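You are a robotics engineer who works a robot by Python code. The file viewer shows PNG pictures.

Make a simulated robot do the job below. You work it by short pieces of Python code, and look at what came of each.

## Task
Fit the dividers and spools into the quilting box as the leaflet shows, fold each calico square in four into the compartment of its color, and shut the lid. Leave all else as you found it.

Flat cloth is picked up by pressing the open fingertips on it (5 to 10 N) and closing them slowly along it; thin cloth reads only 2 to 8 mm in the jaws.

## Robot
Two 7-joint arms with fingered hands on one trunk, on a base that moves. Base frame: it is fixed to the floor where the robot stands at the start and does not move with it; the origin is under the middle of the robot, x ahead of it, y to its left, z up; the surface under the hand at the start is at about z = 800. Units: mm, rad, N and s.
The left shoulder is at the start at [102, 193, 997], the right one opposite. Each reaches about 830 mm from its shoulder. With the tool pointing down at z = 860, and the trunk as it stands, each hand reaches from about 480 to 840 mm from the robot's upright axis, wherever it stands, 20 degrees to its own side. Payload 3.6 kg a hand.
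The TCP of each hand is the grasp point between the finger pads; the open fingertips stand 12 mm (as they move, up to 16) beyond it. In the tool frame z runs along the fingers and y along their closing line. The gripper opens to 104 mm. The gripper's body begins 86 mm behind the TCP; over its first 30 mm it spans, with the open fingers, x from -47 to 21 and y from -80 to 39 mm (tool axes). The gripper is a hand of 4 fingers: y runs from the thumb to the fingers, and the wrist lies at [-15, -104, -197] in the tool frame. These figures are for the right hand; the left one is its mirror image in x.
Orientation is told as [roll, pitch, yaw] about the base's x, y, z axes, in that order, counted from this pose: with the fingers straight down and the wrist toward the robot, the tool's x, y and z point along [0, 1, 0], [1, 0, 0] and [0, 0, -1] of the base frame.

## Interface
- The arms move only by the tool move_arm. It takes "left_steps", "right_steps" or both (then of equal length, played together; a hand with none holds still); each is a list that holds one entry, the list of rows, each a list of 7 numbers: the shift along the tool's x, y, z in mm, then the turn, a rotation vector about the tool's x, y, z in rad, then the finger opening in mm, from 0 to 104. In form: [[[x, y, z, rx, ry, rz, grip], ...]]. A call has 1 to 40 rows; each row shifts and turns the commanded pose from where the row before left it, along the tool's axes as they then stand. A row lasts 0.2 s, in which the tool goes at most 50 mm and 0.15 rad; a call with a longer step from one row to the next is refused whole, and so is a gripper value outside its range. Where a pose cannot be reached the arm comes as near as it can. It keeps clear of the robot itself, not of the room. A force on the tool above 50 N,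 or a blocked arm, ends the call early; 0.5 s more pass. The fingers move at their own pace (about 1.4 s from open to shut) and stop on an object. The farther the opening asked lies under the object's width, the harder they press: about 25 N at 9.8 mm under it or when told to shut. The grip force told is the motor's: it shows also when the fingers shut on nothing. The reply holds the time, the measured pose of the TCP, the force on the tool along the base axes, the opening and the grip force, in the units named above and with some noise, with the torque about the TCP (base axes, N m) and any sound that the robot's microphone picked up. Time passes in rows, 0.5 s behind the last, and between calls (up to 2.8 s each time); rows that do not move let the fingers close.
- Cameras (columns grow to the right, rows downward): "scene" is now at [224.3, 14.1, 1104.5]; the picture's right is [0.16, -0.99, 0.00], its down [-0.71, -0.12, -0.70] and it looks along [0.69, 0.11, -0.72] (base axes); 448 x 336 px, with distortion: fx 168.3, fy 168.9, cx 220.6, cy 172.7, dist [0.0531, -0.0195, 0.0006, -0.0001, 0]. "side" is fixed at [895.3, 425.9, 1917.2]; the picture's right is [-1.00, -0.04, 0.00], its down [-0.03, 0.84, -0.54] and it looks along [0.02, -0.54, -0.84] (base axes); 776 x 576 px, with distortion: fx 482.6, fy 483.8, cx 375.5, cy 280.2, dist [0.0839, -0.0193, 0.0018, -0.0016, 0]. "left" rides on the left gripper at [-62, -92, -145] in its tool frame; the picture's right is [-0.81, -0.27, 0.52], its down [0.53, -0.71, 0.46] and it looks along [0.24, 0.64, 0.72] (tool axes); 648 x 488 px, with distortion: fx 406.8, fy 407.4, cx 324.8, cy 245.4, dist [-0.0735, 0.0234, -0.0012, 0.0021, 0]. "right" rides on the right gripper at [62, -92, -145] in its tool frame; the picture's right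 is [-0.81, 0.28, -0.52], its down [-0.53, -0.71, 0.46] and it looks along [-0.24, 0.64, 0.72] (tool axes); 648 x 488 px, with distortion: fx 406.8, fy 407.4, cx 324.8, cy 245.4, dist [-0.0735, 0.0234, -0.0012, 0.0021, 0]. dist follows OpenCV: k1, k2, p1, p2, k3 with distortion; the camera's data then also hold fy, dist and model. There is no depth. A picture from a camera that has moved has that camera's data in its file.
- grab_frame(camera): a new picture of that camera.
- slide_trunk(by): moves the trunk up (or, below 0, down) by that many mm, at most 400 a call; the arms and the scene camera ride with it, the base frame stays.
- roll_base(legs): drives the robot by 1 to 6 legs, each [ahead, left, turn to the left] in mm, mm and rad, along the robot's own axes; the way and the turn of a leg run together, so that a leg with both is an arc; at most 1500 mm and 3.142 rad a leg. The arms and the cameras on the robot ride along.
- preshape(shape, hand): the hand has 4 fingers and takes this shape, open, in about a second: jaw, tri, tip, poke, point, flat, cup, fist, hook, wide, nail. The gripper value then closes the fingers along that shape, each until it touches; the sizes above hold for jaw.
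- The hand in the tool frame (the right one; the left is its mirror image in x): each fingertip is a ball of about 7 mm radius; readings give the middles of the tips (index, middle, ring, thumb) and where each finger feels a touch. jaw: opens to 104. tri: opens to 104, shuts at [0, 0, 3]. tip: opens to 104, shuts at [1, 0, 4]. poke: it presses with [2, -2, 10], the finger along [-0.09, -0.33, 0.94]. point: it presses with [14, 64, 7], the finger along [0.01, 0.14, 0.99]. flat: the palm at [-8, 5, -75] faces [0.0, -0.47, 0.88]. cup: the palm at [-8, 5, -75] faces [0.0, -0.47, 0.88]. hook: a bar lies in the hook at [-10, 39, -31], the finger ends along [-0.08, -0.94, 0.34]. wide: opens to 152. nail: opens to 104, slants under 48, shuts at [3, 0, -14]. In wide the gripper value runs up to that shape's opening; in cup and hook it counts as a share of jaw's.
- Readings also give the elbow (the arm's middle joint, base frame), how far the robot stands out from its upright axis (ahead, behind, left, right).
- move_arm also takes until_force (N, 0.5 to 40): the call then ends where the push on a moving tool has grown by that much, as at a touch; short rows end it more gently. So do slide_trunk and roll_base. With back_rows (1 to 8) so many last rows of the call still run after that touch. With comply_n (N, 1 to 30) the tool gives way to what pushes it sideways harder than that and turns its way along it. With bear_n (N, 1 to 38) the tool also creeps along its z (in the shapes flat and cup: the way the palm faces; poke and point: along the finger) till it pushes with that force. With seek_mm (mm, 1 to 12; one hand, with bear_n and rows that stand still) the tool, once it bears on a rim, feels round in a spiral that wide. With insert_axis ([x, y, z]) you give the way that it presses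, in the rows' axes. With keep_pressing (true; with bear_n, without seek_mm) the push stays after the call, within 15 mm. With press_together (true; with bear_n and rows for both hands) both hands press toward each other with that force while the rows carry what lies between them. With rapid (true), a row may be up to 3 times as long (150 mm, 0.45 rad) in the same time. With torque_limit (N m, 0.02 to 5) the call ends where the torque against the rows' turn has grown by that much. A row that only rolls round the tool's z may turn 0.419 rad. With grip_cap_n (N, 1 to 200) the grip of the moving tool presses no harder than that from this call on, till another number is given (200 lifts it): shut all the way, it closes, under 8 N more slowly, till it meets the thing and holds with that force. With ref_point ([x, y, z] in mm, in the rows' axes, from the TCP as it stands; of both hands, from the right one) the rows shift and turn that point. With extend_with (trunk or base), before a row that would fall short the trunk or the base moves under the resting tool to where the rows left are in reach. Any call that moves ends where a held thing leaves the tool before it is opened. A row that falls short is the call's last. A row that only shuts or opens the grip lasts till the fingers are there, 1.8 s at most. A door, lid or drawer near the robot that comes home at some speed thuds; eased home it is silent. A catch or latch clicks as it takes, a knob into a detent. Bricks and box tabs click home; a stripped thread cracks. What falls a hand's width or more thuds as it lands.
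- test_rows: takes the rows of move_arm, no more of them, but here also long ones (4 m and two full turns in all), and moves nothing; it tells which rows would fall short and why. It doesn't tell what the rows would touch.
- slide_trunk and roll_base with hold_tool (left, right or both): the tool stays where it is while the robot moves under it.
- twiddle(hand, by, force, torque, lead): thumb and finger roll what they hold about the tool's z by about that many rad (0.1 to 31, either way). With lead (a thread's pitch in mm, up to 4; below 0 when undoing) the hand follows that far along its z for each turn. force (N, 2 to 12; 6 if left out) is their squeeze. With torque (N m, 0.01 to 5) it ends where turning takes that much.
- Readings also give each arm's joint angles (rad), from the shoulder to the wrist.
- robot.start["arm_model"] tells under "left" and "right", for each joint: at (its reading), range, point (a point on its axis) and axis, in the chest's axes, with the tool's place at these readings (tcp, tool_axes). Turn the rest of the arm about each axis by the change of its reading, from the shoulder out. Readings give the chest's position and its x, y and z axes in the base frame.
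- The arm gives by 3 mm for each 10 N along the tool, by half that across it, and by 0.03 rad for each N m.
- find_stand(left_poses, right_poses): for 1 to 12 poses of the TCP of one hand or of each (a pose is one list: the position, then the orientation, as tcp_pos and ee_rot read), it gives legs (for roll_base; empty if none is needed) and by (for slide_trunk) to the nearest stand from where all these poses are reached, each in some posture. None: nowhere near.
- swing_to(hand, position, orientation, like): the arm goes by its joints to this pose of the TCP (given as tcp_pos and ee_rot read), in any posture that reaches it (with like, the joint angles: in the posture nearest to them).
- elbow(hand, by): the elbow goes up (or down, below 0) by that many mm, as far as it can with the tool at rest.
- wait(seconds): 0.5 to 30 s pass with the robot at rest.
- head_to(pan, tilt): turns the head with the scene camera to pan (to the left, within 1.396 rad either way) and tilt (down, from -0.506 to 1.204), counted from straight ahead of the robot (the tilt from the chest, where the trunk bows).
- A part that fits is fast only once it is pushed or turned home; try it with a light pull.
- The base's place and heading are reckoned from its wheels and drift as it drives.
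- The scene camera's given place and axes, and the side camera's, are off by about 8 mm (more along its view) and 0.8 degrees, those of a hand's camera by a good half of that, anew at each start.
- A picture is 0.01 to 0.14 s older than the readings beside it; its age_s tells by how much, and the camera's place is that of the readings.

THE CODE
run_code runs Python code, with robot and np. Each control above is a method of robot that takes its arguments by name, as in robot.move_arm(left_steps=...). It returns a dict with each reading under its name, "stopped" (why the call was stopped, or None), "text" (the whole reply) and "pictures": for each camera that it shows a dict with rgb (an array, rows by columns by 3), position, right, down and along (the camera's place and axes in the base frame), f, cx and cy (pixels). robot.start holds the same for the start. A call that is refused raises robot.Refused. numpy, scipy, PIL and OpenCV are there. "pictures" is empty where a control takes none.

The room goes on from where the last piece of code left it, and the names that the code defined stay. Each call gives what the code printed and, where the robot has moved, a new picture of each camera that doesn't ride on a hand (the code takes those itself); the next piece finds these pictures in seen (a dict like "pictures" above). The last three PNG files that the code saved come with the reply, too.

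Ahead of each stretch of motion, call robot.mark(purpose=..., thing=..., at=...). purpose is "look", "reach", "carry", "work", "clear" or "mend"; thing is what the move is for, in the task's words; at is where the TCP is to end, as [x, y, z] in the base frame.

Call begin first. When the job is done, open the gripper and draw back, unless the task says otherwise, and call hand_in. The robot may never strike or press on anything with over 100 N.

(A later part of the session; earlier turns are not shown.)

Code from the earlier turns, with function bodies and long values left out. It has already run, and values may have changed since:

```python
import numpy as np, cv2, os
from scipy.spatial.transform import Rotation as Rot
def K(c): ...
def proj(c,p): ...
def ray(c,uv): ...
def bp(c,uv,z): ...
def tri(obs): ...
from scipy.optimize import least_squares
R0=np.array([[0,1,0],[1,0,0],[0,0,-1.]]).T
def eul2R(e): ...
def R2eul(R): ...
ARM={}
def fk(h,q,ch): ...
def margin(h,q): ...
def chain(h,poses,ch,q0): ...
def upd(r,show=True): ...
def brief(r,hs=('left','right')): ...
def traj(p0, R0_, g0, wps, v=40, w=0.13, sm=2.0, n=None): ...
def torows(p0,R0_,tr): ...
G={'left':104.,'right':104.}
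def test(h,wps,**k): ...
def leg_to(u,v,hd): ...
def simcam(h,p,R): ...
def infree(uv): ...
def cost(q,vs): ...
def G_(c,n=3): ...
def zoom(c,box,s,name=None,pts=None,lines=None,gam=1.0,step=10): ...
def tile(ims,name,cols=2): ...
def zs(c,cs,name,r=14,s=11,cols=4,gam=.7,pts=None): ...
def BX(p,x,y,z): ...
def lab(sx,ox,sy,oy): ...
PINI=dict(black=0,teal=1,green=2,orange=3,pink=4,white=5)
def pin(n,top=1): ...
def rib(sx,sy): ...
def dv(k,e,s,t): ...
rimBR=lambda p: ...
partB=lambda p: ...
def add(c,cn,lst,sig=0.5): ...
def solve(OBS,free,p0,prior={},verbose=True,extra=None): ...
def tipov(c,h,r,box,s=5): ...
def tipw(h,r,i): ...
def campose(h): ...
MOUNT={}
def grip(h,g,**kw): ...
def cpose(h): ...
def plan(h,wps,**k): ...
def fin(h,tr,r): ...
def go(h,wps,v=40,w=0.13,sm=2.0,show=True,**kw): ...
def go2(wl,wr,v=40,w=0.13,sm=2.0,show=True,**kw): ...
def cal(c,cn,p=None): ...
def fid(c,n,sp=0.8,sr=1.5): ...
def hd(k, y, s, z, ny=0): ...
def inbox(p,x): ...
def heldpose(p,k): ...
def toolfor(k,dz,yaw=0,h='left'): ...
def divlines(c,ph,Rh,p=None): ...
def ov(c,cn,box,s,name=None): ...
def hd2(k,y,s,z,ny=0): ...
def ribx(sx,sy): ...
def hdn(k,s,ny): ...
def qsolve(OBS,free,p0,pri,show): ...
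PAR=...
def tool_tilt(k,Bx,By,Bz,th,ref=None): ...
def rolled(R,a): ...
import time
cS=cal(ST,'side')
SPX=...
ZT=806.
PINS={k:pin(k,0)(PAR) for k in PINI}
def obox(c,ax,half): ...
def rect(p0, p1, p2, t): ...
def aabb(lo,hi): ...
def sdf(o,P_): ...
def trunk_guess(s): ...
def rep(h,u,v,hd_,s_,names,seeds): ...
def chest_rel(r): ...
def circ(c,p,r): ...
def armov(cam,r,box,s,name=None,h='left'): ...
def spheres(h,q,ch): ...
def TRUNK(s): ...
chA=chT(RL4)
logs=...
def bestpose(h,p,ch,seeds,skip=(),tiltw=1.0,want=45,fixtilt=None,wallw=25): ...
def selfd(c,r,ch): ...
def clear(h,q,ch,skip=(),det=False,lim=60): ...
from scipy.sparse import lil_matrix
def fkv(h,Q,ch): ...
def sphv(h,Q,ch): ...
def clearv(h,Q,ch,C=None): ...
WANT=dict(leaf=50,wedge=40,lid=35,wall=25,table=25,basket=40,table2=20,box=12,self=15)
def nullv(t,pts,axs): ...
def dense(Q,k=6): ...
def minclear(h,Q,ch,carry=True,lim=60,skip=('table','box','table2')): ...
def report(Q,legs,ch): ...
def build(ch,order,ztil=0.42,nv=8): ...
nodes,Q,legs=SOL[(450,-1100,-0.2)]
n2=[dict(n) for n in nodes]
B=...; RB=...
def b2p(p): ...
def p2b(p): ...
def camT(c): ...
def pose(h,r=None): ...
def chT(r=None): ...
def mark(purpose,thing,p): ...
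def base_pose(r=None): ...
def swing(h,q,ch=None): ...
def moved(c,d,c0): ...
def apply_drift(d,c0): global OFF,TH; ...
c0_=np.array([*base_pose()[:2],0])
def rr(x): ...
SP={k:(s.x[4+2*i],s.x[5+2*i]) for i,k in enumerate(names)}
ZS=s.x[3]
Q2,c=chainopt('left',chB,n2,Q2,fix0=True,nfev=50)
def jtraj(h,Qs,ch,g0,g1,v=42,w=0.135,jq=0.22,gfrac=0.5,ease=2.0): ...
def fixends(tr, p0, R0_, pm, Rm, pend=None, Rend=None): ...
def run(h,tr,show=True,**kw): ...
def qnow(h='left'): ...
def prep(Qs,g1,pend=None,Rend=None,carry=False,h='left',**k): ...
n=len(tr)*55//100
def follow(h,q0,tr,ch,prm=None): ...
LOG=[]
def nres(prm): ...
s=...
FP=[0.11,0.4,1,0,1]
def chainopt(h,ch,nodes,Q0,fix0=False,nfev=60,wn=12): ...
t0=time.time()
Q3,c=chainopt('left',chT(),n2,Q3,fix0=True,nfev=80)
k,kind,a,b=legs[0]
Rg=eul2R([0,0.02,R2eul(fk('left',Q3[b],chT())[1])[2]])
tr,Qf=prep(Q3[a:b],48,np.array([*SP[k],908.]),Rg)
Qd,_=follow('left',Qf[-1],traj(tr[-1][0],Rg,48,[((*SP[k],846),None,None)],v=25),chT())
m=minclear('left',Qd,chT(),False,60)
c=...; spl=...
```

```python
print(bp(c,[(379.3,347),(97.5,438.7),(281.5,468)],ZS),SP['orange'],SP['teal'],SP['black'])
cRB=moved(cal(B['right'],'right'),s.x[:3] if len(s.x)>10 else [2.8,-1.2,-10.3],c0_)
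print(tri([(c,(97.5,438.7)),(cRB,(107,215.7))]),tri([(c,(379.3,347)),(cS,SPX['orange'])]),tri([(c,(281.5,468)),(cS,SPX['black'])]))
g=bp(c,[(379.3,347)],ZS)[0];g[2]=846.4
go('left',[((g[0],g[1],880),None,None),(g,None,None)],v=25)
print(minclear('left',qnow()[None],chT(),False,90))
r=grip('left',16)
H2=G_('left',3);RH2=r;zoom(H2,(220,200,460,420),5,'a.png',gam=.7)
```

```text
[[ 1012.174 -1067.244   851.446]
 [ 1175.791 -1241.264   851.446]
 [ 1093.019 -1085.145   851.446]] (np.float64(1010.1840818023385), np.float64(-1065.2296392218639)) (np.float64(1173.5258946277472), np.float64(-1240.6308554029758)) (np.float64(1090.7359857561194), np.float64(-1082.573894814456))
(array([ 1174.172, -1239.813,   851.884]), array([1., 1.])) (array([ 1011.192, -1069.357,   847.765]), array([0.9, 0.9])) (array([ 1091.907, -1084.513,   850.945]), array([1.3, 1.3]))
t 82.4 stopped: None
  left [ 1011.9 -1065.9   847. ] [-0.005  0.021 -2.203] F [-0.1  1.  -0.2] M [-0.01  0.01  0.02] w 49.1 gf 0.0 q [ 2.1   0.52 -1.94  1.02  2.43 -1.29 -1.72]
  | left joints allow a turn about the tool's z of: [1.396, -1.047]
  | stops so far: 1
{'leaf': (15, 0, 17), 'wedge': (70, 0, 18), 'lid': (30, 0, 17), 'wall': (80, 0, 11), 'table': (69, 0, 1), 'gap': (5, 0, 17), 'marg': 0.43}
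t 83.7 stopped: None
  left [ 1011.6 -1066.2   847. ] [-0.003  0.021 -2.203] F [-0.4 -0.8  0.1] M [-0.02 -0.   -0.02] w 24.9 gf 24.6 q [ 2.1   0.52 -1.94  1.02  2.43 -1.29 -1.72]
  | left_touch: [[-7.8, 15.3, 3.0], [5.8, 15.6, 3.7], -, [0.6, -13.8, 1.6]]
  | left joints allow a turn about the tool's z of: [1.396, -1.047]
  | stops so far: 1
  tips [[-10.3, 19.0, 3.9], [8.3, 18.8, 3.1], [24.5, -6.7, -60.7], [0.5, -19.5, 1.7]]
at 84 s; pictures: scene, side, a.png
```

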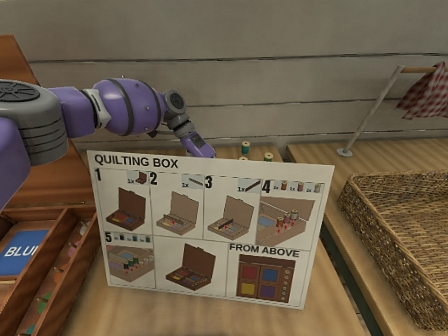

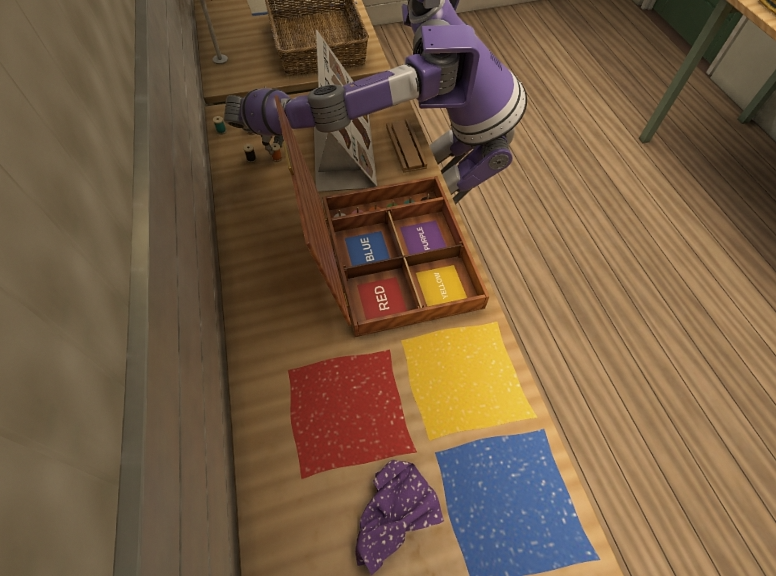

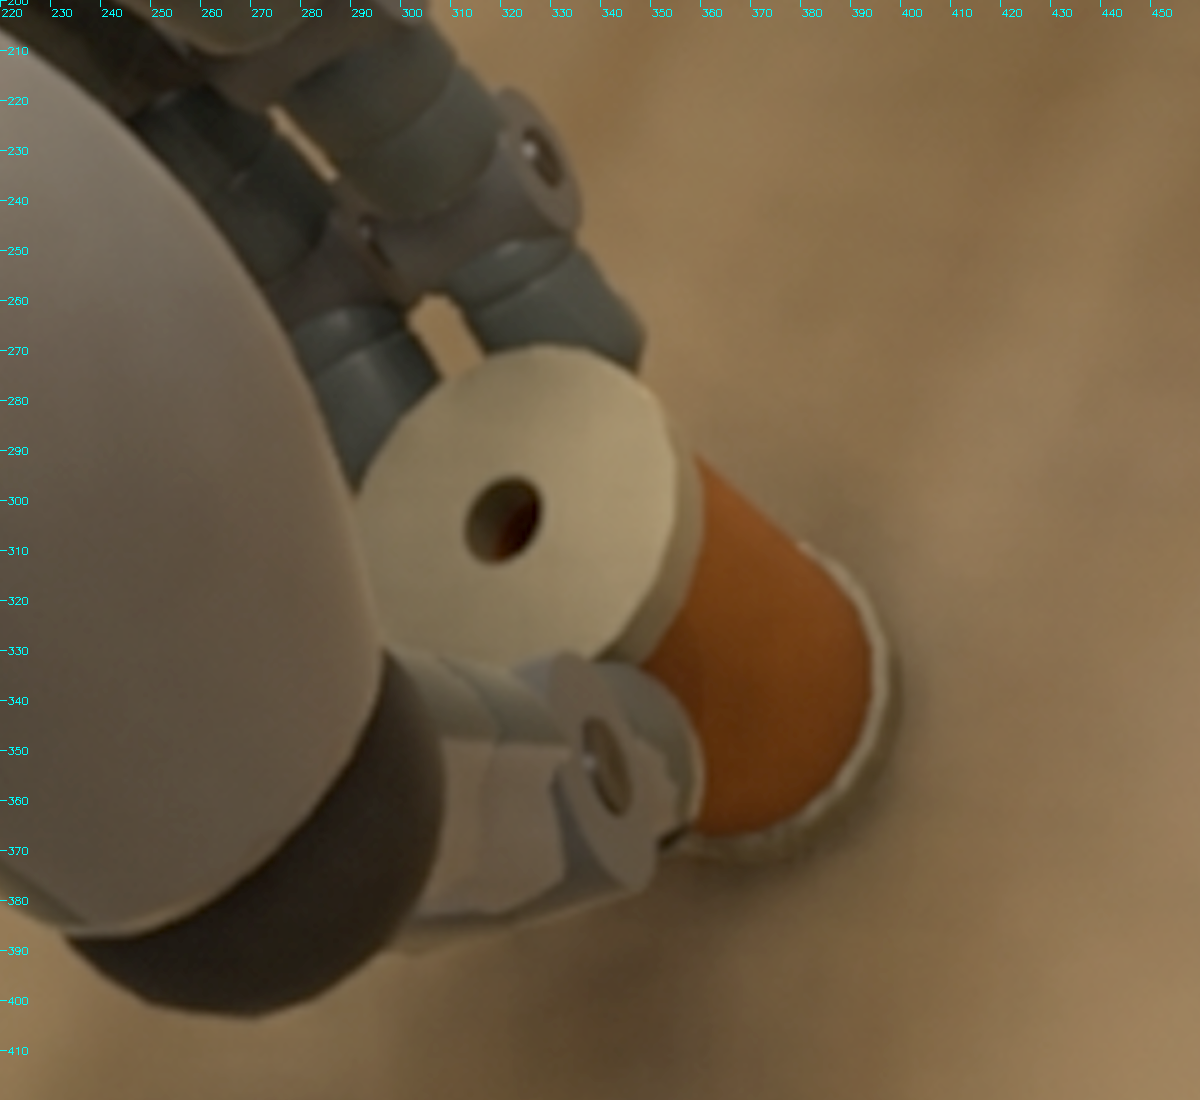

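```python
CH=dict(nodes=[dict(n) for n in n2],Q=Q3.copy(),legs=legs)
def replan(li,nfev=60,show=3,upto=None):
    k,kind,a,b=legs[li];e=len(CH['nodes']) if upto is None else legs[upto][3]+2
    nd=[dict(n) for n in CH['nodes'][a:e]];nd[0]=dict(near=True,carry=False);Qs=CH['Q'][a:e].copy();Qs[0]=qnow()
    p,R=pose('left');nd[1]['p']=p+[0,0,62 if kind=='carry' else 38]
    Qs,c=chainopt('left',chT(),nd,Qs,fix0=True,nfev=nfev);CH['Q'][a:e]=Qs;print('cost',round(c,1));report(CH['Q'],legs[li:li+show],chT())
    return k,a,b
k,a,b=replan(1)
Rp=eul2R([0,0.02,R2eul(fk('left',CH['Q'][b],chT())[1])[2]])
tr,Qf=prep(CH['Q'][a:b],16,PINS[k]+[0,0,100],Rp,carry=True)
print([x[0].round(0).tolist() for x in tr])
```

```text
cost 166.7
  orange carry [-0.   -0.   -1.94] [ 2.3   1.94 -1.95  2.04  2.07 -1.48 -1.68] {'leaf': (21, 0, 17), 'lid': (25, 6, 16), 'box': (32, 66, 1), 'gap': (11, 0, 17), 'marg': 0.21}
  pink fetch [ 0.    0.   -0.94] [ 2.27  0.24 -2.27  1.18  1.99 -0.41  0.06] {'lid': (33, 37, 15), 'marg': 0.22}
  pink carry [-0.   -0.   -1.76] [ 2.36  1.83 -2.    1.91  2.1  -1.38 -1.56] {'lid': (31, 41, 3), 'box': (32, 66, 1), 'gap': (14, 49, 10), 'marg': 0.22}
21 rows; sim {'leaf': (21, 0, 17), 'lid': (24, 1, 16), 'gap': (11, 0, 17), 'marg': 0.22} err 0.0 end dq [-0.01  0.   -0.02  0.01 -0.03  0.02 -0.  ]
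   every row is in reach
[[1013.0, -1067.0, 857.0], [1014.0, -1067.0, 885.0], [1006.0, -1065.0, 924.0], [992.0, -1062.0, 952.0], [977.0, -1054.0, 983.0], [962.0, -1043.0, 1019.0], [949.0, -1031.0, 1055.0], [936.0, -1017.0, 1091.0], [920.0, -1001.0, 1124.0], [896.0, -983.0, 1151.0], [865.0, -962.0, 1165.0], [831.0, -942.0, 1159.0], [804.0, -921.0, 1137.0], [785.0, -899.0, 1108.0], [775.0, -876.0, 1078.0], [769.0, -853.0, 1048.0], [764.0, -829.0, 1015.0], [760.0, -805.0, 982.0], [758.0, -783.0, 948.0], [755.0, -768.0, 924.0], [754.0, -762.0, 915.0]]
at 84 s; pictures: scene, side
```

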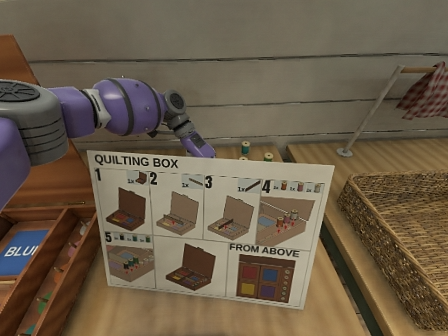

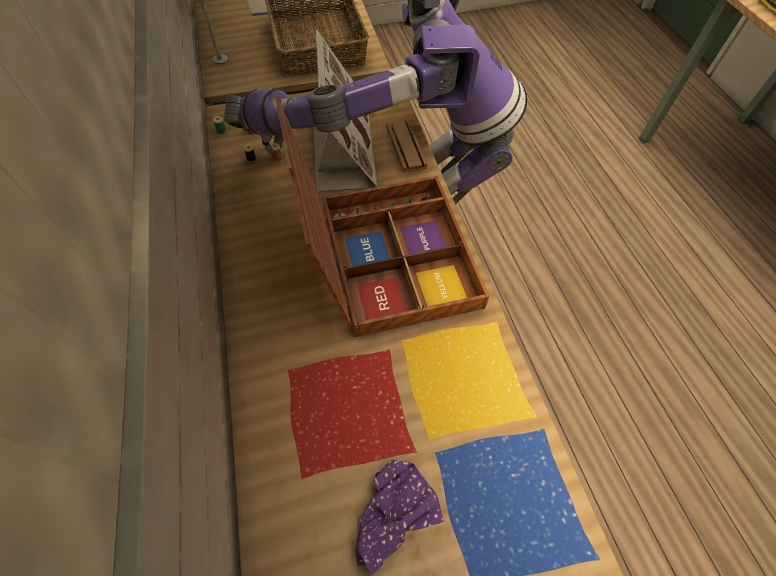

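```python
mark('carry','orange spool',PINS[k]+[0,0,58])
r=run('left',tr);print('plan',Qf[-1].round(2))
H3=G_('left',4);c=cal(H3,'left')
tips=np.array([pin(n)(PAR) for n in PINI])
zoom(H3,(0,0,648,488),2.2,'a.png',pts=proj(c,tips),lines=[spl(c,PINS[n][:2],PAR['zf'],r=20)[0] for n in PINI],gam=.7,step=50)
print(proj(c,tips))
```

```text
t 88.4 stopped: None
  left [ 752.7 -761.6  913.3] [-0.001  0.013 -1.939] F [ 1.3  0.4 -0.3] M [ 0.    0.   -0.01] w 24.3 gf 21.3 q [ 2.35  1.96 -1.84  2.08  2.11 -1.6  -1.58]
  | left_touch: [[-6.4, 14.8, 3.1], [5.6, 15.2, 3.0], -, [0.1, -15.1, 2.0]]
  | left joints allow a turn about the tool's z of: [1.222, -1.396]
  | stops so far: 1
plan [ 2.33  1.95 -1.82  2.08  2.1  -1.6  -1.58]
[[576.776 128.094]
 [516.433 201.522]
 [453.655 276.859]
 [389.366 352.594]
 [325.087 426.893]
 [262.27  498.375]]
at 88 s; pictures: scene, side, a.png
```

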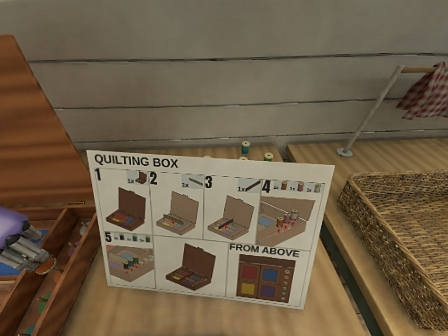

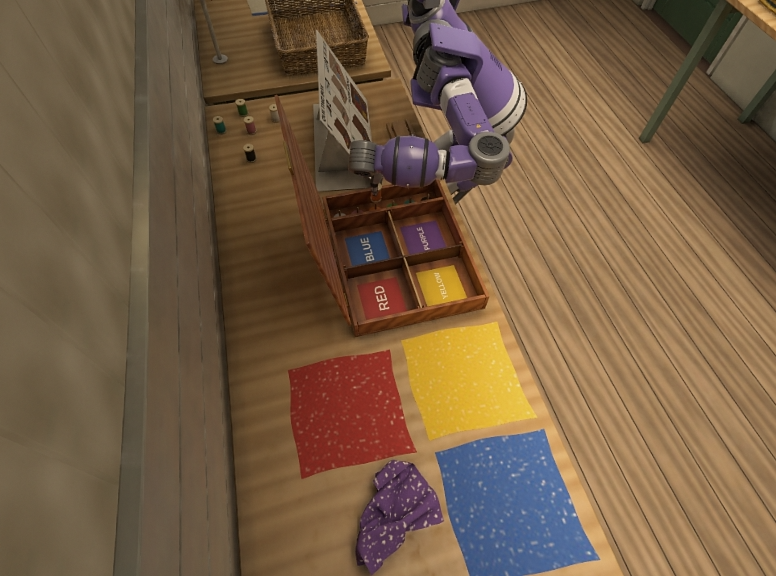

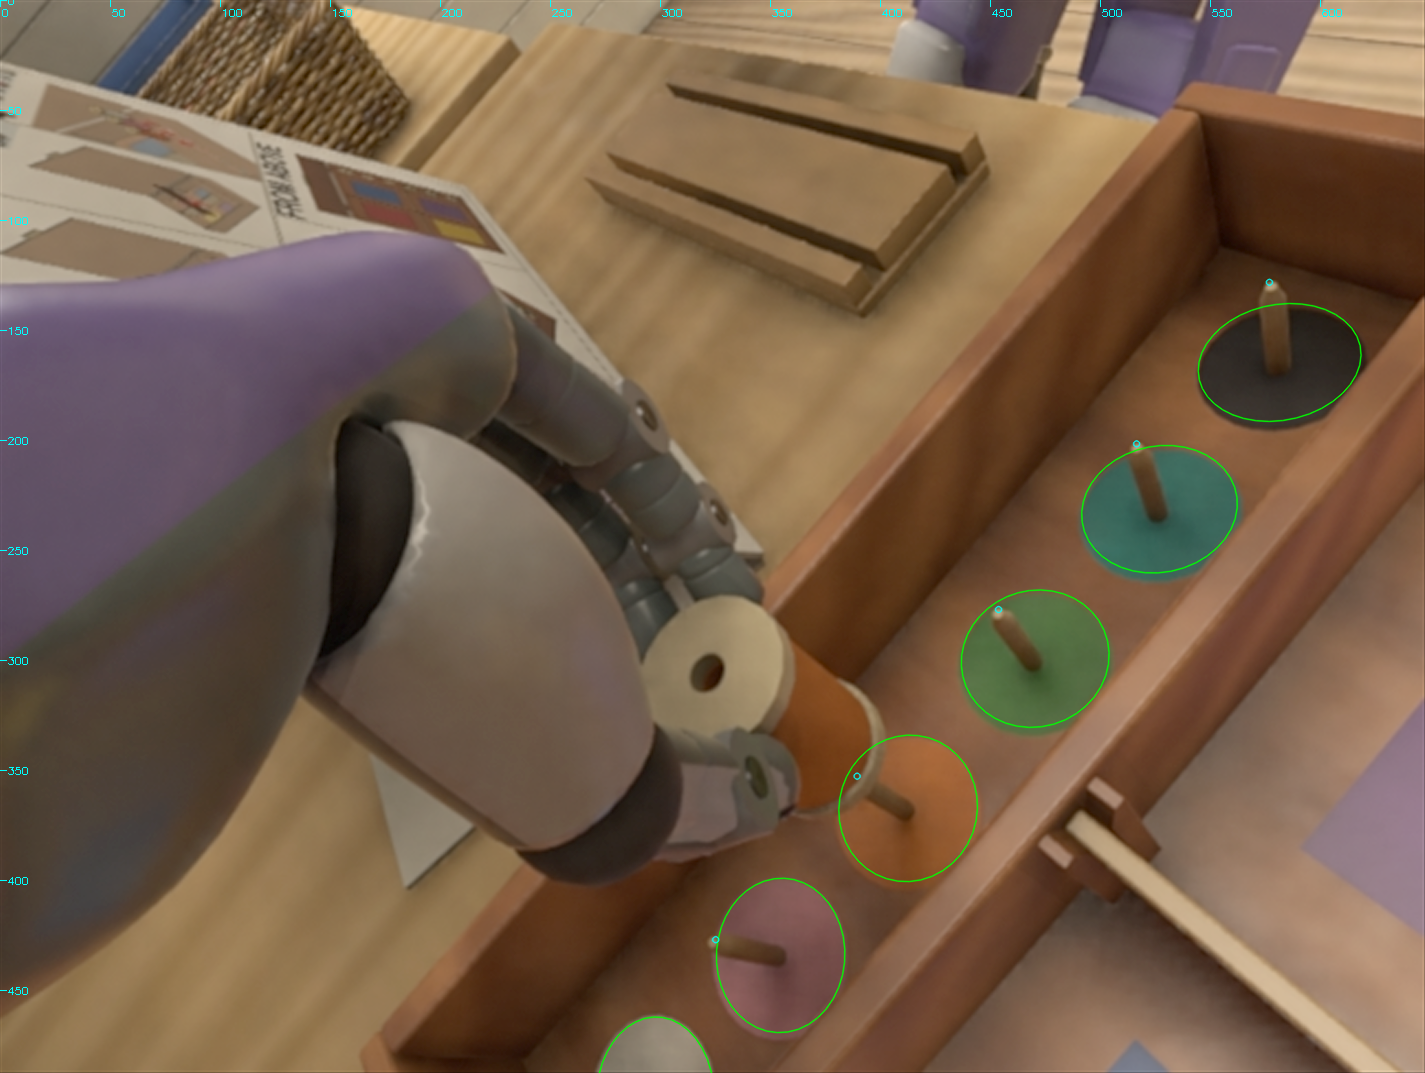

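```python
from scipy.ndimage import map_coordinates,gaussian_filter
def edgesearch(img,uv,nrm,w):
    s=np.arange(-w-1,w+1.01,0.25);P_=uv[:,None]+nrm[:,None]*s[None,:,None]
    V=np.stack([map_coordinates(img[...,k],[P_[...,1],P_[...,0]],order=1,mode='nearest') for k in range(3)],-1)
    g=np.linalg.norm(V[:,8:]-V[:,:-8],axis=2);ss=s[4:-4];gw=g*np.exp(-0.5*(ss/(w*1.2))**2)
    i=gw.argmax(1);lo=np.clip(i-3,0,len(ss)-7);idx=lo[:,None]+np.arange(7);gg=np.take_along_axis(g,idx,1);gg=(gg-gg.min(1,keepdims=True))+1e-6
    return (ss[idx]*gg).sum(1)/gg.sum(1),g.max(1)
def edgefit(c,curves,x0,vis,prior=None,ws=(6,4,2.5,2),gmin=8):
    img=gaussian_filter(c['rgb'].astype(float),(0.6,0.6,0));x=np.array(x0,float)
    for w in ws:
        cs=curves(x);U=[proj(c,p) for p in cs];T_=np.concatenate([np.gradient(u,axis=0) for u in U]);uv=np.concatenate(U);lab_=np.concatenate([np.full(len(u),i) for i,u in enumerate(U)])
        nr=np.c_[T_[:,1],-T_[:,0]];nr/=np.linalg.norm(nr,axis=1)[:,None];d,g=edgesearch(img,uv,nr,w)
        ok=vis(uv,lab_,nr)&(g>gmin)&(uv>3).all(1)&(uv<np.array(img.shape[1::-1])-4).all(1);tg=uv+nr*d[:,None]
        f=lambda y:np.r_[((proj(c,np.concatenate(curves(y)))-tg)*nr).sum(1)[ok]/0.5,prior(y) if prior else []]
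        s=least_squares(f,x,loss='cauchy');x=s.x
    return x,tg[ok],np.median(np.abs(s.fun))*0.5
AN=np.linspace(0,2*np.pi,60,endpoint=False)
def ring(p,ax,r):
    a=np.cross(ax,[0,1.,0]);a/=np.linalg.norm(a);b=np.cross(ax,a);return p+r*(np.cos(AN)[:,None]*a+np.sin(AN)[:,None]*b)
HANDP=np.float32([[0,120],[230,120],[292,280],[298,327],[335,329],[352,334],[363,355],[358,372],[330,392],[260,410],[0,488]])
def nothand(uv): return np.array([cv2.pointPolygonTest(HANDP,(float(a),float(b)),True)<-2 for a,b in uv])
SPD=dict(R=16,h=3.65,H=45.)
def spoolcurves(x,D=SPD):
    ax=np.array([x[3]/100,x[4]/100,1]);ax/=np.linalg.norm(ax);top=x[:3]
    return [ring(top,ax,D['R']),ring(top,ax,D['h']),ring(top-ax*D['H'],ax,D['R'])]
def spoolvis(uv,l,nr):
    ctr=uv[l==1].mean(0);bc=uv[l==2].mean(0);d=(bc-ctr)/np.linalg.norm(bc-ctr)
    rel=uv-bc;far=(rel@d)/np.linalg.norm(rel,axis=1)>0.15
    relt=uv-ctr;ft=(relt@d)/np.maximum(np.linalg.norm(relt,axis=1),1e-6)
    return nothand(uv)&((l==1)|((l==2)&far)|(l==0))
# dimensions from the standing spool
c2=cal(H2,'left');x0=np.r_[bp(c2,[(320.7,304)],ZS)[0],0,0]
x,tg,e=edgefit(c2,lambda y:spoolcurves(np.r_[y[:3],0,0],dict(R=y[3],h=y[4],H=y[5])),np.r_[x0[:3],16,3.65,45],spoolvis,lambda y:[(y[2]-ZS)/0.3]);print(x,e)
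SPD.update(R=x[3],h=x[4],H=x[5])
def fitspool(H,name=None,axis0=(0,0)):
    c=cal(H,'left');p,R=pose('left');t,M=MOUNT['left']
    top=c['position']+ray(c,[(321,304.5)])[0]*np.linalg.norm(x0[:3]-c2['position'])
    x,tg,e=edgefit(c,spoolcurves,np.r_[top,axis0],spoolvis,lambda y:[(np.linalg.norm(y[:3]-c['position'])-np.linalg.norm(x0[:3]-c2['position']))/3])
    ax=np.array([x[3]/100,x[4]/100,1]);ax/=np.linalg.norm(ax)
    im=zoom(H,(270,250,430,390),5,name,lines=[proj(c,q) for q in spoolcurves(x)],gam=.7)
    print('spool top',x[:3].round(1),'axis',ax.round(3),'res',round(e,2),len(tg));return x[:3],ax,im
def fitbox(H,use):
    c=cal(H,'left')
    def cur(y): return [ring(PINS[n]+[y[0]-y[3]*(PINS[n][1]-PINS[use[0]][1])/1000,y[1]+y[3]*(PINS[n][0]-726)/1000,y[2]],np.array([0,0,1.]),y[4]) for n in use]
    x,tg,e=edgefit(c,cur,[0,0,0,0,20.3],lambda uv,l,nr:nothand(uv)&(np.linalg.norm(uv-[365,335],axis=1)>42),lambda y:[y[2]/1.0,y[3]/5,(y[4]-20.3)/.2],ws=(5,3,2))
    print('box offset',x.round(2),'res',round(e,2),len(tg))
    return {n:PINS[n]+[x[0],x[1]+x[3]*(PINS[n][0]-726)/1000,x[2]] for n in PINS},zoom(H,(250,100,648,488),1.8,lines=[proj(c,q) for q in cur(x)],gam=.7,step=50)
top,ax,i1=fitspool(H3);PN,i2=fitbox(H3,['black','teal','green','orange','pink']);tile([i1,i2],'a.png')
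print('bottom',top-ax*SPD['H'],'pin',PN['orange'],cpose('left')[0])
```

```text
[ 1011.071 -1070.216   851.446    16.047     3.842    43.983] 0.1718666706165367
spool top [ 752.9 -763.9  918.1] axis [-0.036 -0.002  0.999] res 0.13 116
box offset [ 1.07  0.56 -1.02 -5.04 20.8 ] res 0.16 283
bottom [ 754.492 -763.835  874.155] pin [ 755.218 -761.364  813.557] [ 754.144 -761.785  914.582]
at 88 s; pictures: a.png
```

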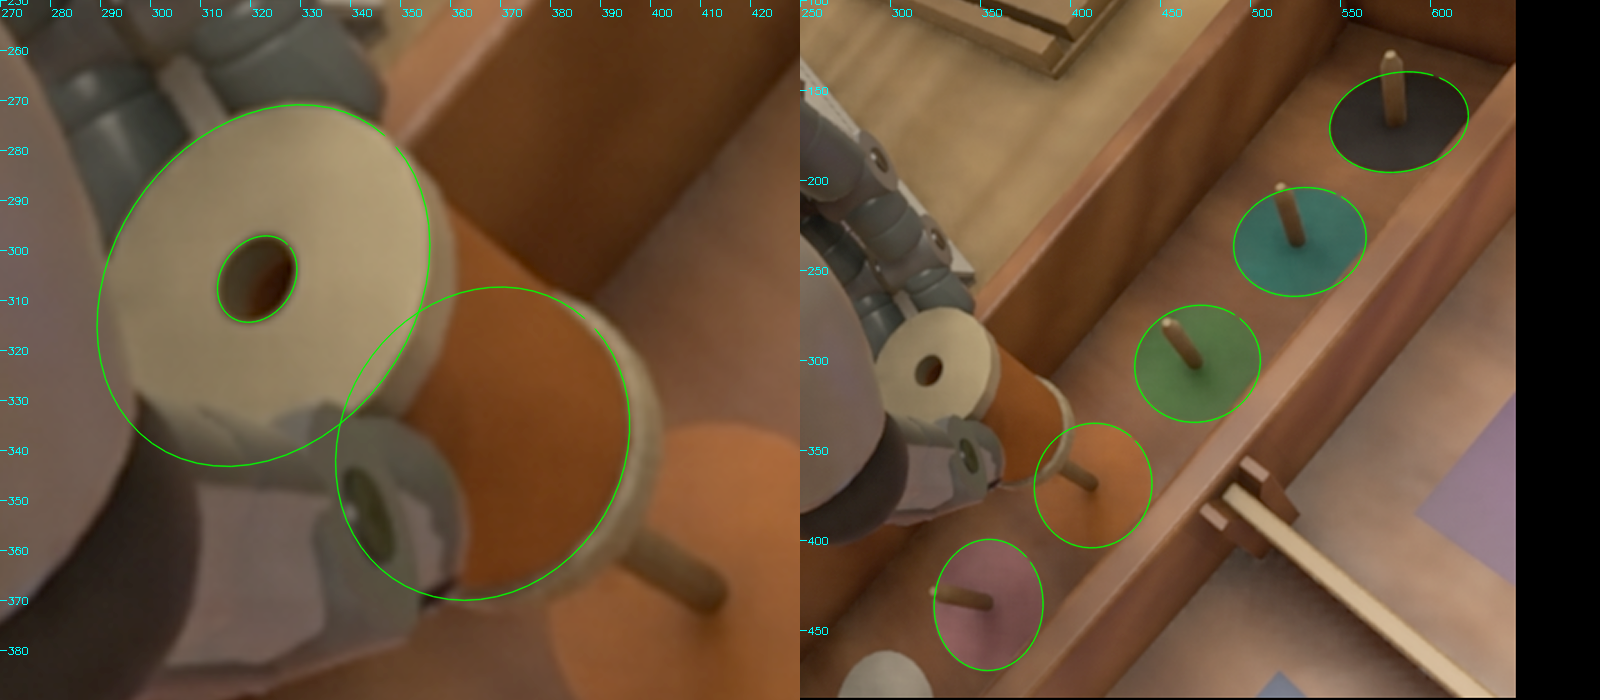

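```python
def spoolcurves(x,D=SPD):
    ax=np.array([x[3]/100,x[4]/100,1]);ax/=np.linalg.norm(ax);top=x[:3]
    return [ring(top,ax,D['R']),ring(top,ax,D['h']),ring(top-ax*D['Ht'],ax,D['Rt'])]
x,tg,e=edgefit(c2,lambda y:spoolcurves(np.r_[y[:3],0,0],dict(R=y[3],h=y[4],Ht=y[5],Rt=y[6])),np.r_[x0[:3],16,3.8,42,14.5],spoolvis,lambda y:[(y[2]-ZS)/0.3],ws=(3,2.5,2));print(x,e)
SPD.update(R=x[3],h=x[4],Ht=x[5],Rt=x[6],H=45.4)
i0=zoom(H2,(270,250,430,390),5,lines=[proj(c2,q) for q in spoolcurves(np.r_[x[:3],0,0])],gam=.7)
top,ax,i1=fitspool(H3);tile([i0,i1],'a.png')
print('bottom',top-ax*SPD['H'],'pin',PN['orange'],cpose('left')[0])
```

```text
[ 1011.059 -1070.212   851.446    16.052     3.845    49.952    12.819] 0.1700845469252522
spool top [ 752.8 -763.5  918.6] axis [-0.026 -0.008  1.   ] res 0.11 119
bottom [ 754.006 -763.157  873.2  ] pin [ 755.218 -761.364  813.557] [ 754.144 -761.785  914.582]
at 88 s; pictures: a.png
```

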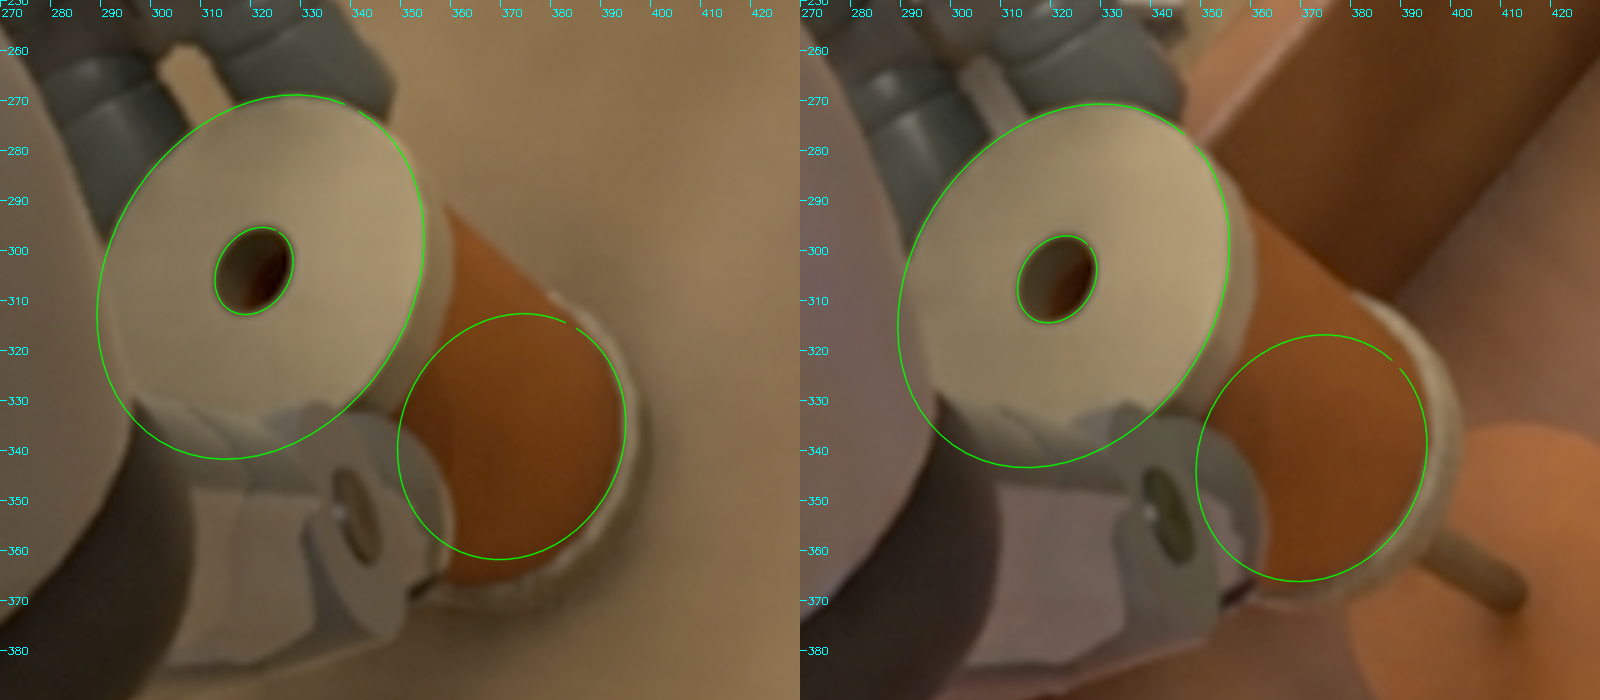

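```python
SPD.update(Rt=15.2)
x,tg,e=edgefit(c2,lambda y:spoolcurves(np.r_[y[:3],0,0],dict(R=16.05,h=3.84,Ht=y[3],Rt=15.2)),np.r_[x0[:3],45],spoolvis,lambda y:[(y[2]-ZS)/0.3],ws=(3,2.5,2));print(x,e);SPD.update(Ht=x[3],H=x[3]+3)
top,ax,i1=fitspool(H3);bot=top-ax*SPD['H'];print(bot)
def thread(k,PN,bot,zend=870.6):
    p,R=cpose('left');d=PN[k]-bot;d[2]=0;print('shift',d.round(1))
    pe=p+d;pe[2]=zend
    r=go('left',[(p+d+[0,0,-12],None,None,5),(pe,None,None,5)],sm=1,until_force=3.5);return r,pe
r,pe=thread('orange',PN,bot)
H4=G_('left',3);i2=zoom(H4,(220,200,520,480),3,gam=.7,step=50)
if not r['stopped']:
    mark('clear','orange spool',pe);r=grip('left',33)
H5=G_('left',3);tile([i2,zoom(H5,(220,200,520,480),3,gam=.7,step=50)],'a.png')
```

```text
[ 1011.076 -1070.214   851.449    45.44 ] 0.16815975068211558
spool top [ 752.9 -763.9  918.1] axis [-0.025 -0.002  1.   ] res 0.1 117
[ 754.091 -763.8    869.708]
shift [1.1 2.4 0. ]
t 90.8 stopped: None
  left [ 755.4 -757.9  870.4] [ 0.     0.014 -1.942] F [ 0.3 -1.5  0.5] M [-0.04  0.    0.  ] w 23.7 gf 20.0 q [ 2.31  1.94 -1.94  2.05  2.06 -1.49 -1.66]
  | left_touch: [[-6.2, 15.1, 4.5], [7.9, 15.3, 2.6], -, [0.8, -14.0, 1.6]]
  | left joints allow a turn about the tool's z of: [2.094, -1.571]
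  | stops so far: 1
t 92.1 stopped: None
  left [ 755.3 -757.7  870.3] [-0.002  0.016 -1.942] F [-0.6  0.8 -0.1] M [-0.01  0.01  0.01] w 33.5 gf 0.0 q [ 2.31  1.94 -1.94  2.05  2.05 -1.49 -1.66]
  | left joints allow a turn about the tool's z of: [2.094, -1.571]
  | stops so far: 1
  tips [[-8.2, 23.2, 4.5], [8.8, 23.2, 3.3], [26.6, -6.4, -59.6], [0.5, -24.1, 2.7]]
at 92 s; pictures: scene, side, a.png
```

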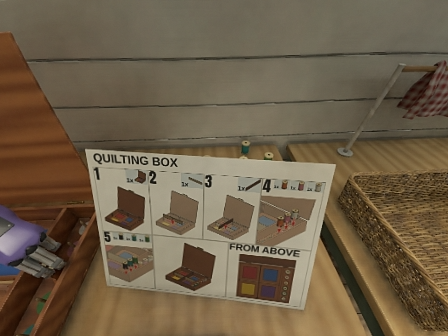

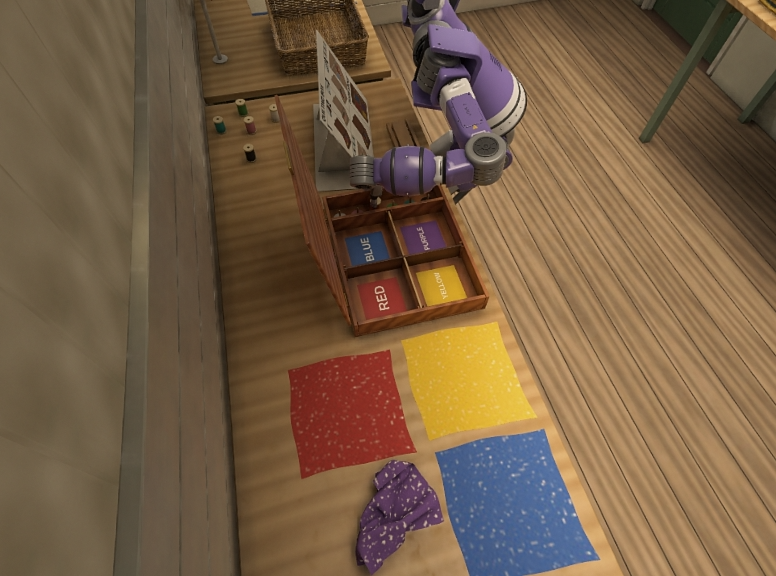

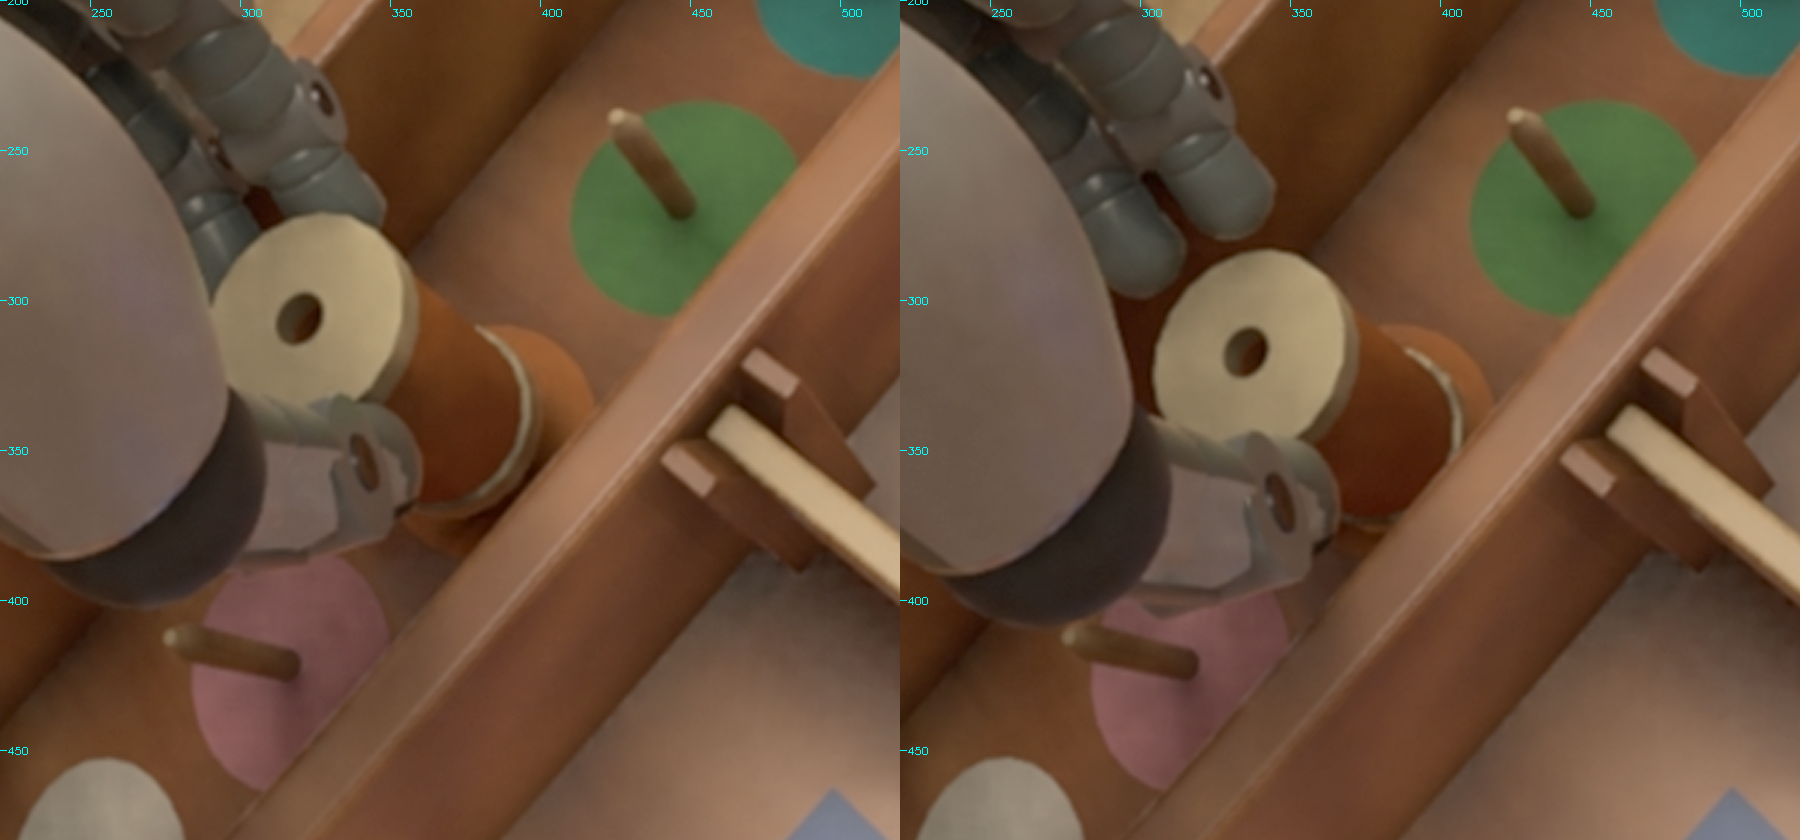

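```python
def seated(H,k,uv,PN):
    c=cal(H,'left');d=ray(c,[uv])[0];t=((PN[k]-c['position'])[:2]@d[:2])/(d[:2]@d[:2]);p=c['position']+t*d;print(k,'top over floor',round(p[2]-PN[k][2],1),'off axis',(p-PN[k])[:2].round(1))
seated(H5,'orange',(335,317),PN)
def fetch(li,pitch=0.0,g=48,lim=18,roll=0.):
    k,a,b=replan(li,show=2)
    Rg=eul2R([roll,pitch,R2eul(fk('left',CH['Q'][b],chT())[1])[2]])
    tr,Qf=prep(CH['Q'][a:b],g,np.array([*SP[k],908.]),Rg,gfrac=0.8)
    tr=[(p,R,G['left'] if i<2 else gg) for i,(p,R,gg) in enumerate(tr)]
    Qd,_=follow('left',Qf[-1],traj(tr[-1][0],Rg,48,[((*SP[k],846),None,None)],v=25),chT());m=minclear('left',np.r_[Qf[2:],Qd],chT(),False,60);print(m)
    if min(m.get('leaf',(99,))[0],m.get('lid',(99,))[0])<lim: print('NOT RUN');return None
    mark('reach',k+' spool',(*SP[k],846))
    r=run('left',tr);print('plan',Qf[-1].round(2),minclear('left',qnow()[None],chT(),False,60))
    H=G_('left',3);c=cal(H,'left')
    x,tg,e=edgefit(c,lambda y:spoolcurves(np.r_[y,0,0])[:2],np.r_[SP[k],ZS],lambda uv,l,nr:nothand(uv)&(np.linalg.norm(uv-[345,385],axis=1)>32),lambda y:[(y[2]-ZS)/1.0],ws=(9,6,4,2))
    print('spool top',x.round(1),'was',np.round(SP[k],1),e)
    zoom(H,(200,150,560,488),3,'a.png',lines=[proj(c,q) for q in spoolcurves(np.r_[x,0,0])],gam=.7,step=50)
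    return x
X=fetch(2)
```

```text
orange top over floor 49.9 off axis [0.5 0.1]
cost 148.8
  pink fetch [ 0.    0.   -0.92] [ 2.29  0.23 -2.28  1.18  1.98 -0.41  0.09] {'lid': (33, 38, 15), 'box': (30, 0, 1), 'marg': 0.23}
  pink carry [-0.   -0.   -1.76] [ 2.34  1.82 -1.97  1.91  2.11 -1.39 -1.56] {'lid': (31, 41, 3), 'box': (32, 66, 1), 'gap': (13, 49, 10), 'marg': 0.24}
24 rows; sim {'lid': (33, 15, 15), 'box': (33, 0, 1), 'marg': 0.22} err 0.0 end dq [-0.03  0.03  0.07  0.   -0.1  -0.04  0.05]
   every row is in reach
{'leaf': (39, 26, 18), 'lid': (33, 13, 15), 'gap': (46, 26, 18), 'marg': 0.22}
t 97.3 stopped: None
  left [ 1078.2 -1217.3   909.7] [-0.005  0.    -0.923] F [ 0.4  1.1 -0.3] M [0.03 0.01 0.  ] w 47.2 gf 0.1 q [ 2.39  0.26 -2.23  1.21  2.05 -0.52  0.05]
  | left joints allow a turn about the tool's z of: [0.698, -1.745]
  | stops so far: 1
plan [ 2.4   0.27 -2.23  1.23  2.02 -0.51  0.08] {'marg': 0.33}
spool top [ 1077.7 -1216.5   850. ] was [ 1075.  -1215.6] 0.10079098246130636
at 97 s; pictures: scene, side, a.png
```

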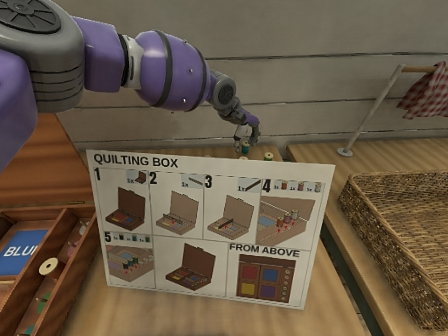

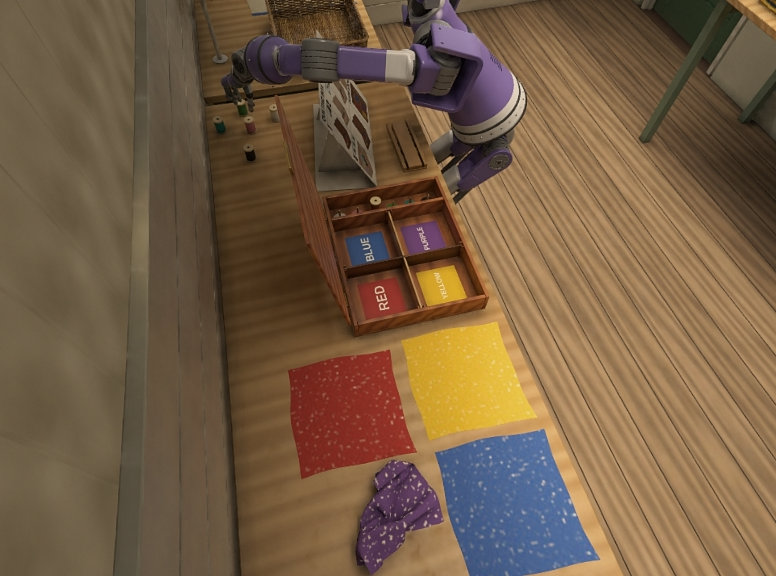

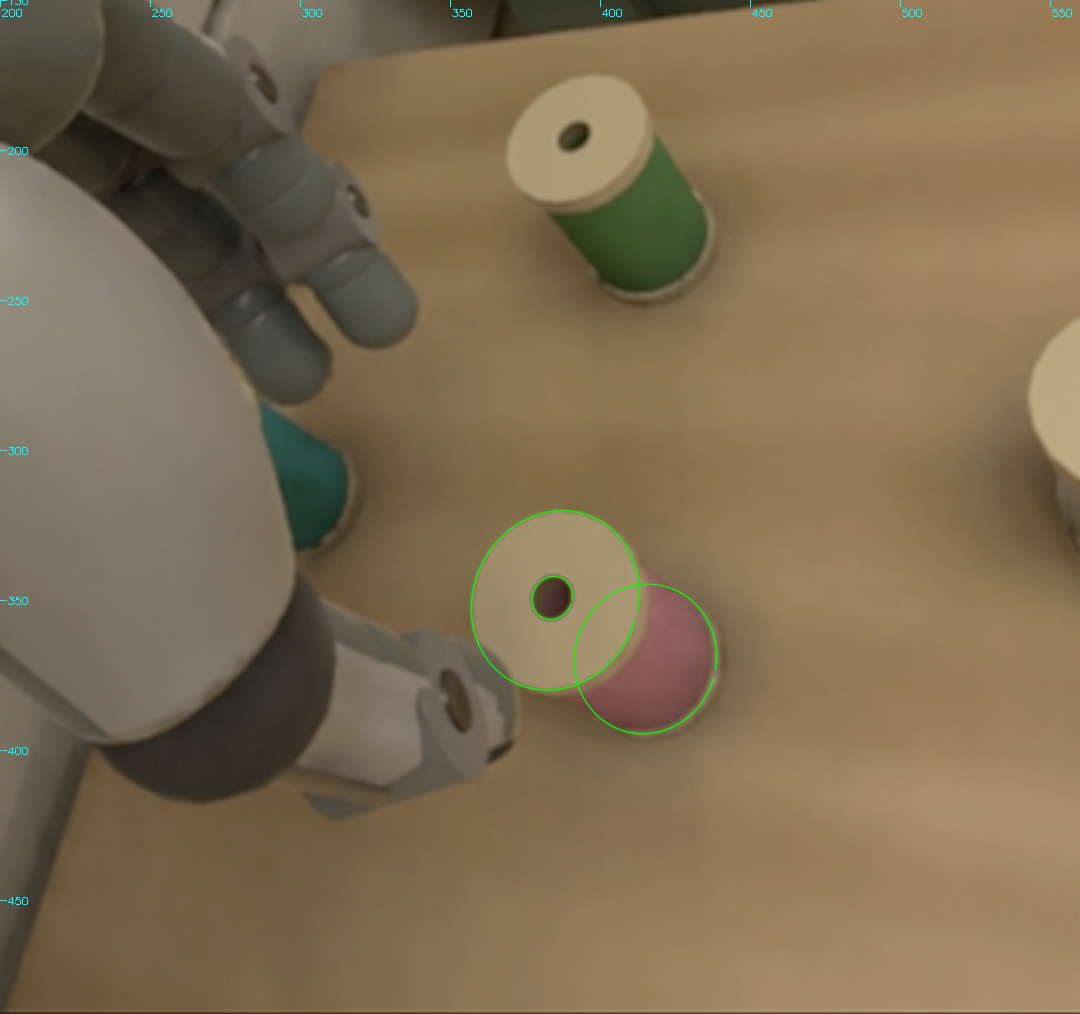

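```python
def pick(X,dz=-4.6,off=(0,1.5,0)):
    pc,Rc_=campose('left');p,R=cpose('left')
    g=np.array([X[0],X[1],X[2]+dz])-R@np.array(off,float)+(p-pc);print('grasp',g.round(1),(p-pc).round(1))
    go('left',[((g[0],g[1],g[2]+34),None,None),(g,None,None)],v=25,show=False)
    print(minclear('left',qnow()[None],chT(),False,60))
    return grip('left',16)
def carry(li,lim=18,tilt=(0,0),dz=100):
    k,a,b=replan(li,show=2)
    Rp=eul2R([*tilt,R2eul(fk('left',CH['Q'][b],chT())[1])[2]])
    tr,Qf=prep(CH['Q'][a:b],16,PINS[k]+[1,1.5,dz],Rp,carry=True);m=minclear('left',Qf[1:-3],chT(),True,60)
    if min(m.get('leaf',(99,))[0],m.get('lid',(99,))[0])<lim: print('NOT RUN',m);return None
    mark('carry',k+' spool',PINS[k]+[0,0,56])
    r=run('left',tr);print('plan',Qf[-1].round(2))
    return G_('left',4)
r=pick(X)
if r['left_width']>20:
    H=carry(3)
    if H is not None:
        top,ax,i1=fitspool(H);PN,i2=fitbox(H,['teal','green','pink','white']);tile([i1,i2],'a.png');bot=top-ax*SPD['H'];print(bot,PN['pink'])
```

```text
grasp [ 1074.6 -1214.9   844.1] [-2.2  0.4 -1.3]
{'leaf': (34, 0, 18), 'gap': (41, 0, 18), 'marg': 0.39}
t 100.1 stopped: None
  left [ 1075.5 -1214.3   844.3] [-0.003 -0.002 -0.925] F [-0.1  0.3  0. ] M [ 0.01  0.02 -0.01] w 23.6 gf 23.9 q [ 2.22  0.27 -2.17  1.17  1.86 -0.46  0.12]
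  | left_touch: [[-6.5, 15.1, 3.1], [7.0, 14.5, 2.3], -, [1.0, -15.1, 2.1]]
  | left joints allow a turn about the tool's z of: [0.698, 0.0]
  | stops so far: 1
  tips [[-9.2, 17.3, 2.5], [9.5, 18.5, 2.8], [24.6, -7.3, -60.8], [-0.3, -19.0, 1.7]]
cost 140.8
  pink carry [-0.   -0.   -1.76] [ 2.35  1.82 -1.99  1.91  2.11 -1.38 -1.56] {'leaf': (36, 0, 18), 'lid': (32, 41, 3), 'box': (32, 66, 1), 'gap': (13, 49, 10), 'marg': 0.23}
  white fetch [-0.    0.01 -1.52] [ 2.26  0.21 -2.2   1.25  2.44 -0.54 -0.78] {'leaf': (38, 60, 15), 'lid': (31, 26, 11), 'gap': (16, 11, 9), 'marg': 0.27}
22 rows; sim {'leaf': (43, 0, 18), 'lid': (32, 13, 3), 'gap': (15, 15, 10), 'marg': 0.24} err 0.0 end dq [-0.03 -0.   -0.   -0.01 -0.    0.03 -0.03]
   every row is in reach
t 104.9 stopped: None
  left [ 808.5 -759.6  915.2] [-0.005  0.001 -1.755] F [-0.4  0.   0.4] M [0. 0. 0.] w 23.1 gf 18.1 q [ 2.32  1.83 -1.83  1.93  2.14 -1.48 -1.48]
  | left_touch: [[-7.6, 14.7, 4.2], [6.9, 16.0, 4.3], -, [1.4, -14.1, 1.9]]
  | left joints allow a turn about the tool's z of: [2.094, -1.571]
  | stops so far: 1
plan [ 2.36  1.84 -1.86  1.92  2.14 -1.49 -1.48]
spool top [ 809.6 -764.6  922. ] axis [-0.001  0.017  1.   ] res 0.1 112
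box offset [ 2.23 -0.63 -0.87 -3.55 20.86] res 0.14 199
[ 809.659 -765.447  873.541] [ 810.34  -762.567  813.712]
at 105 s; pictures: scene, side, a.png
```

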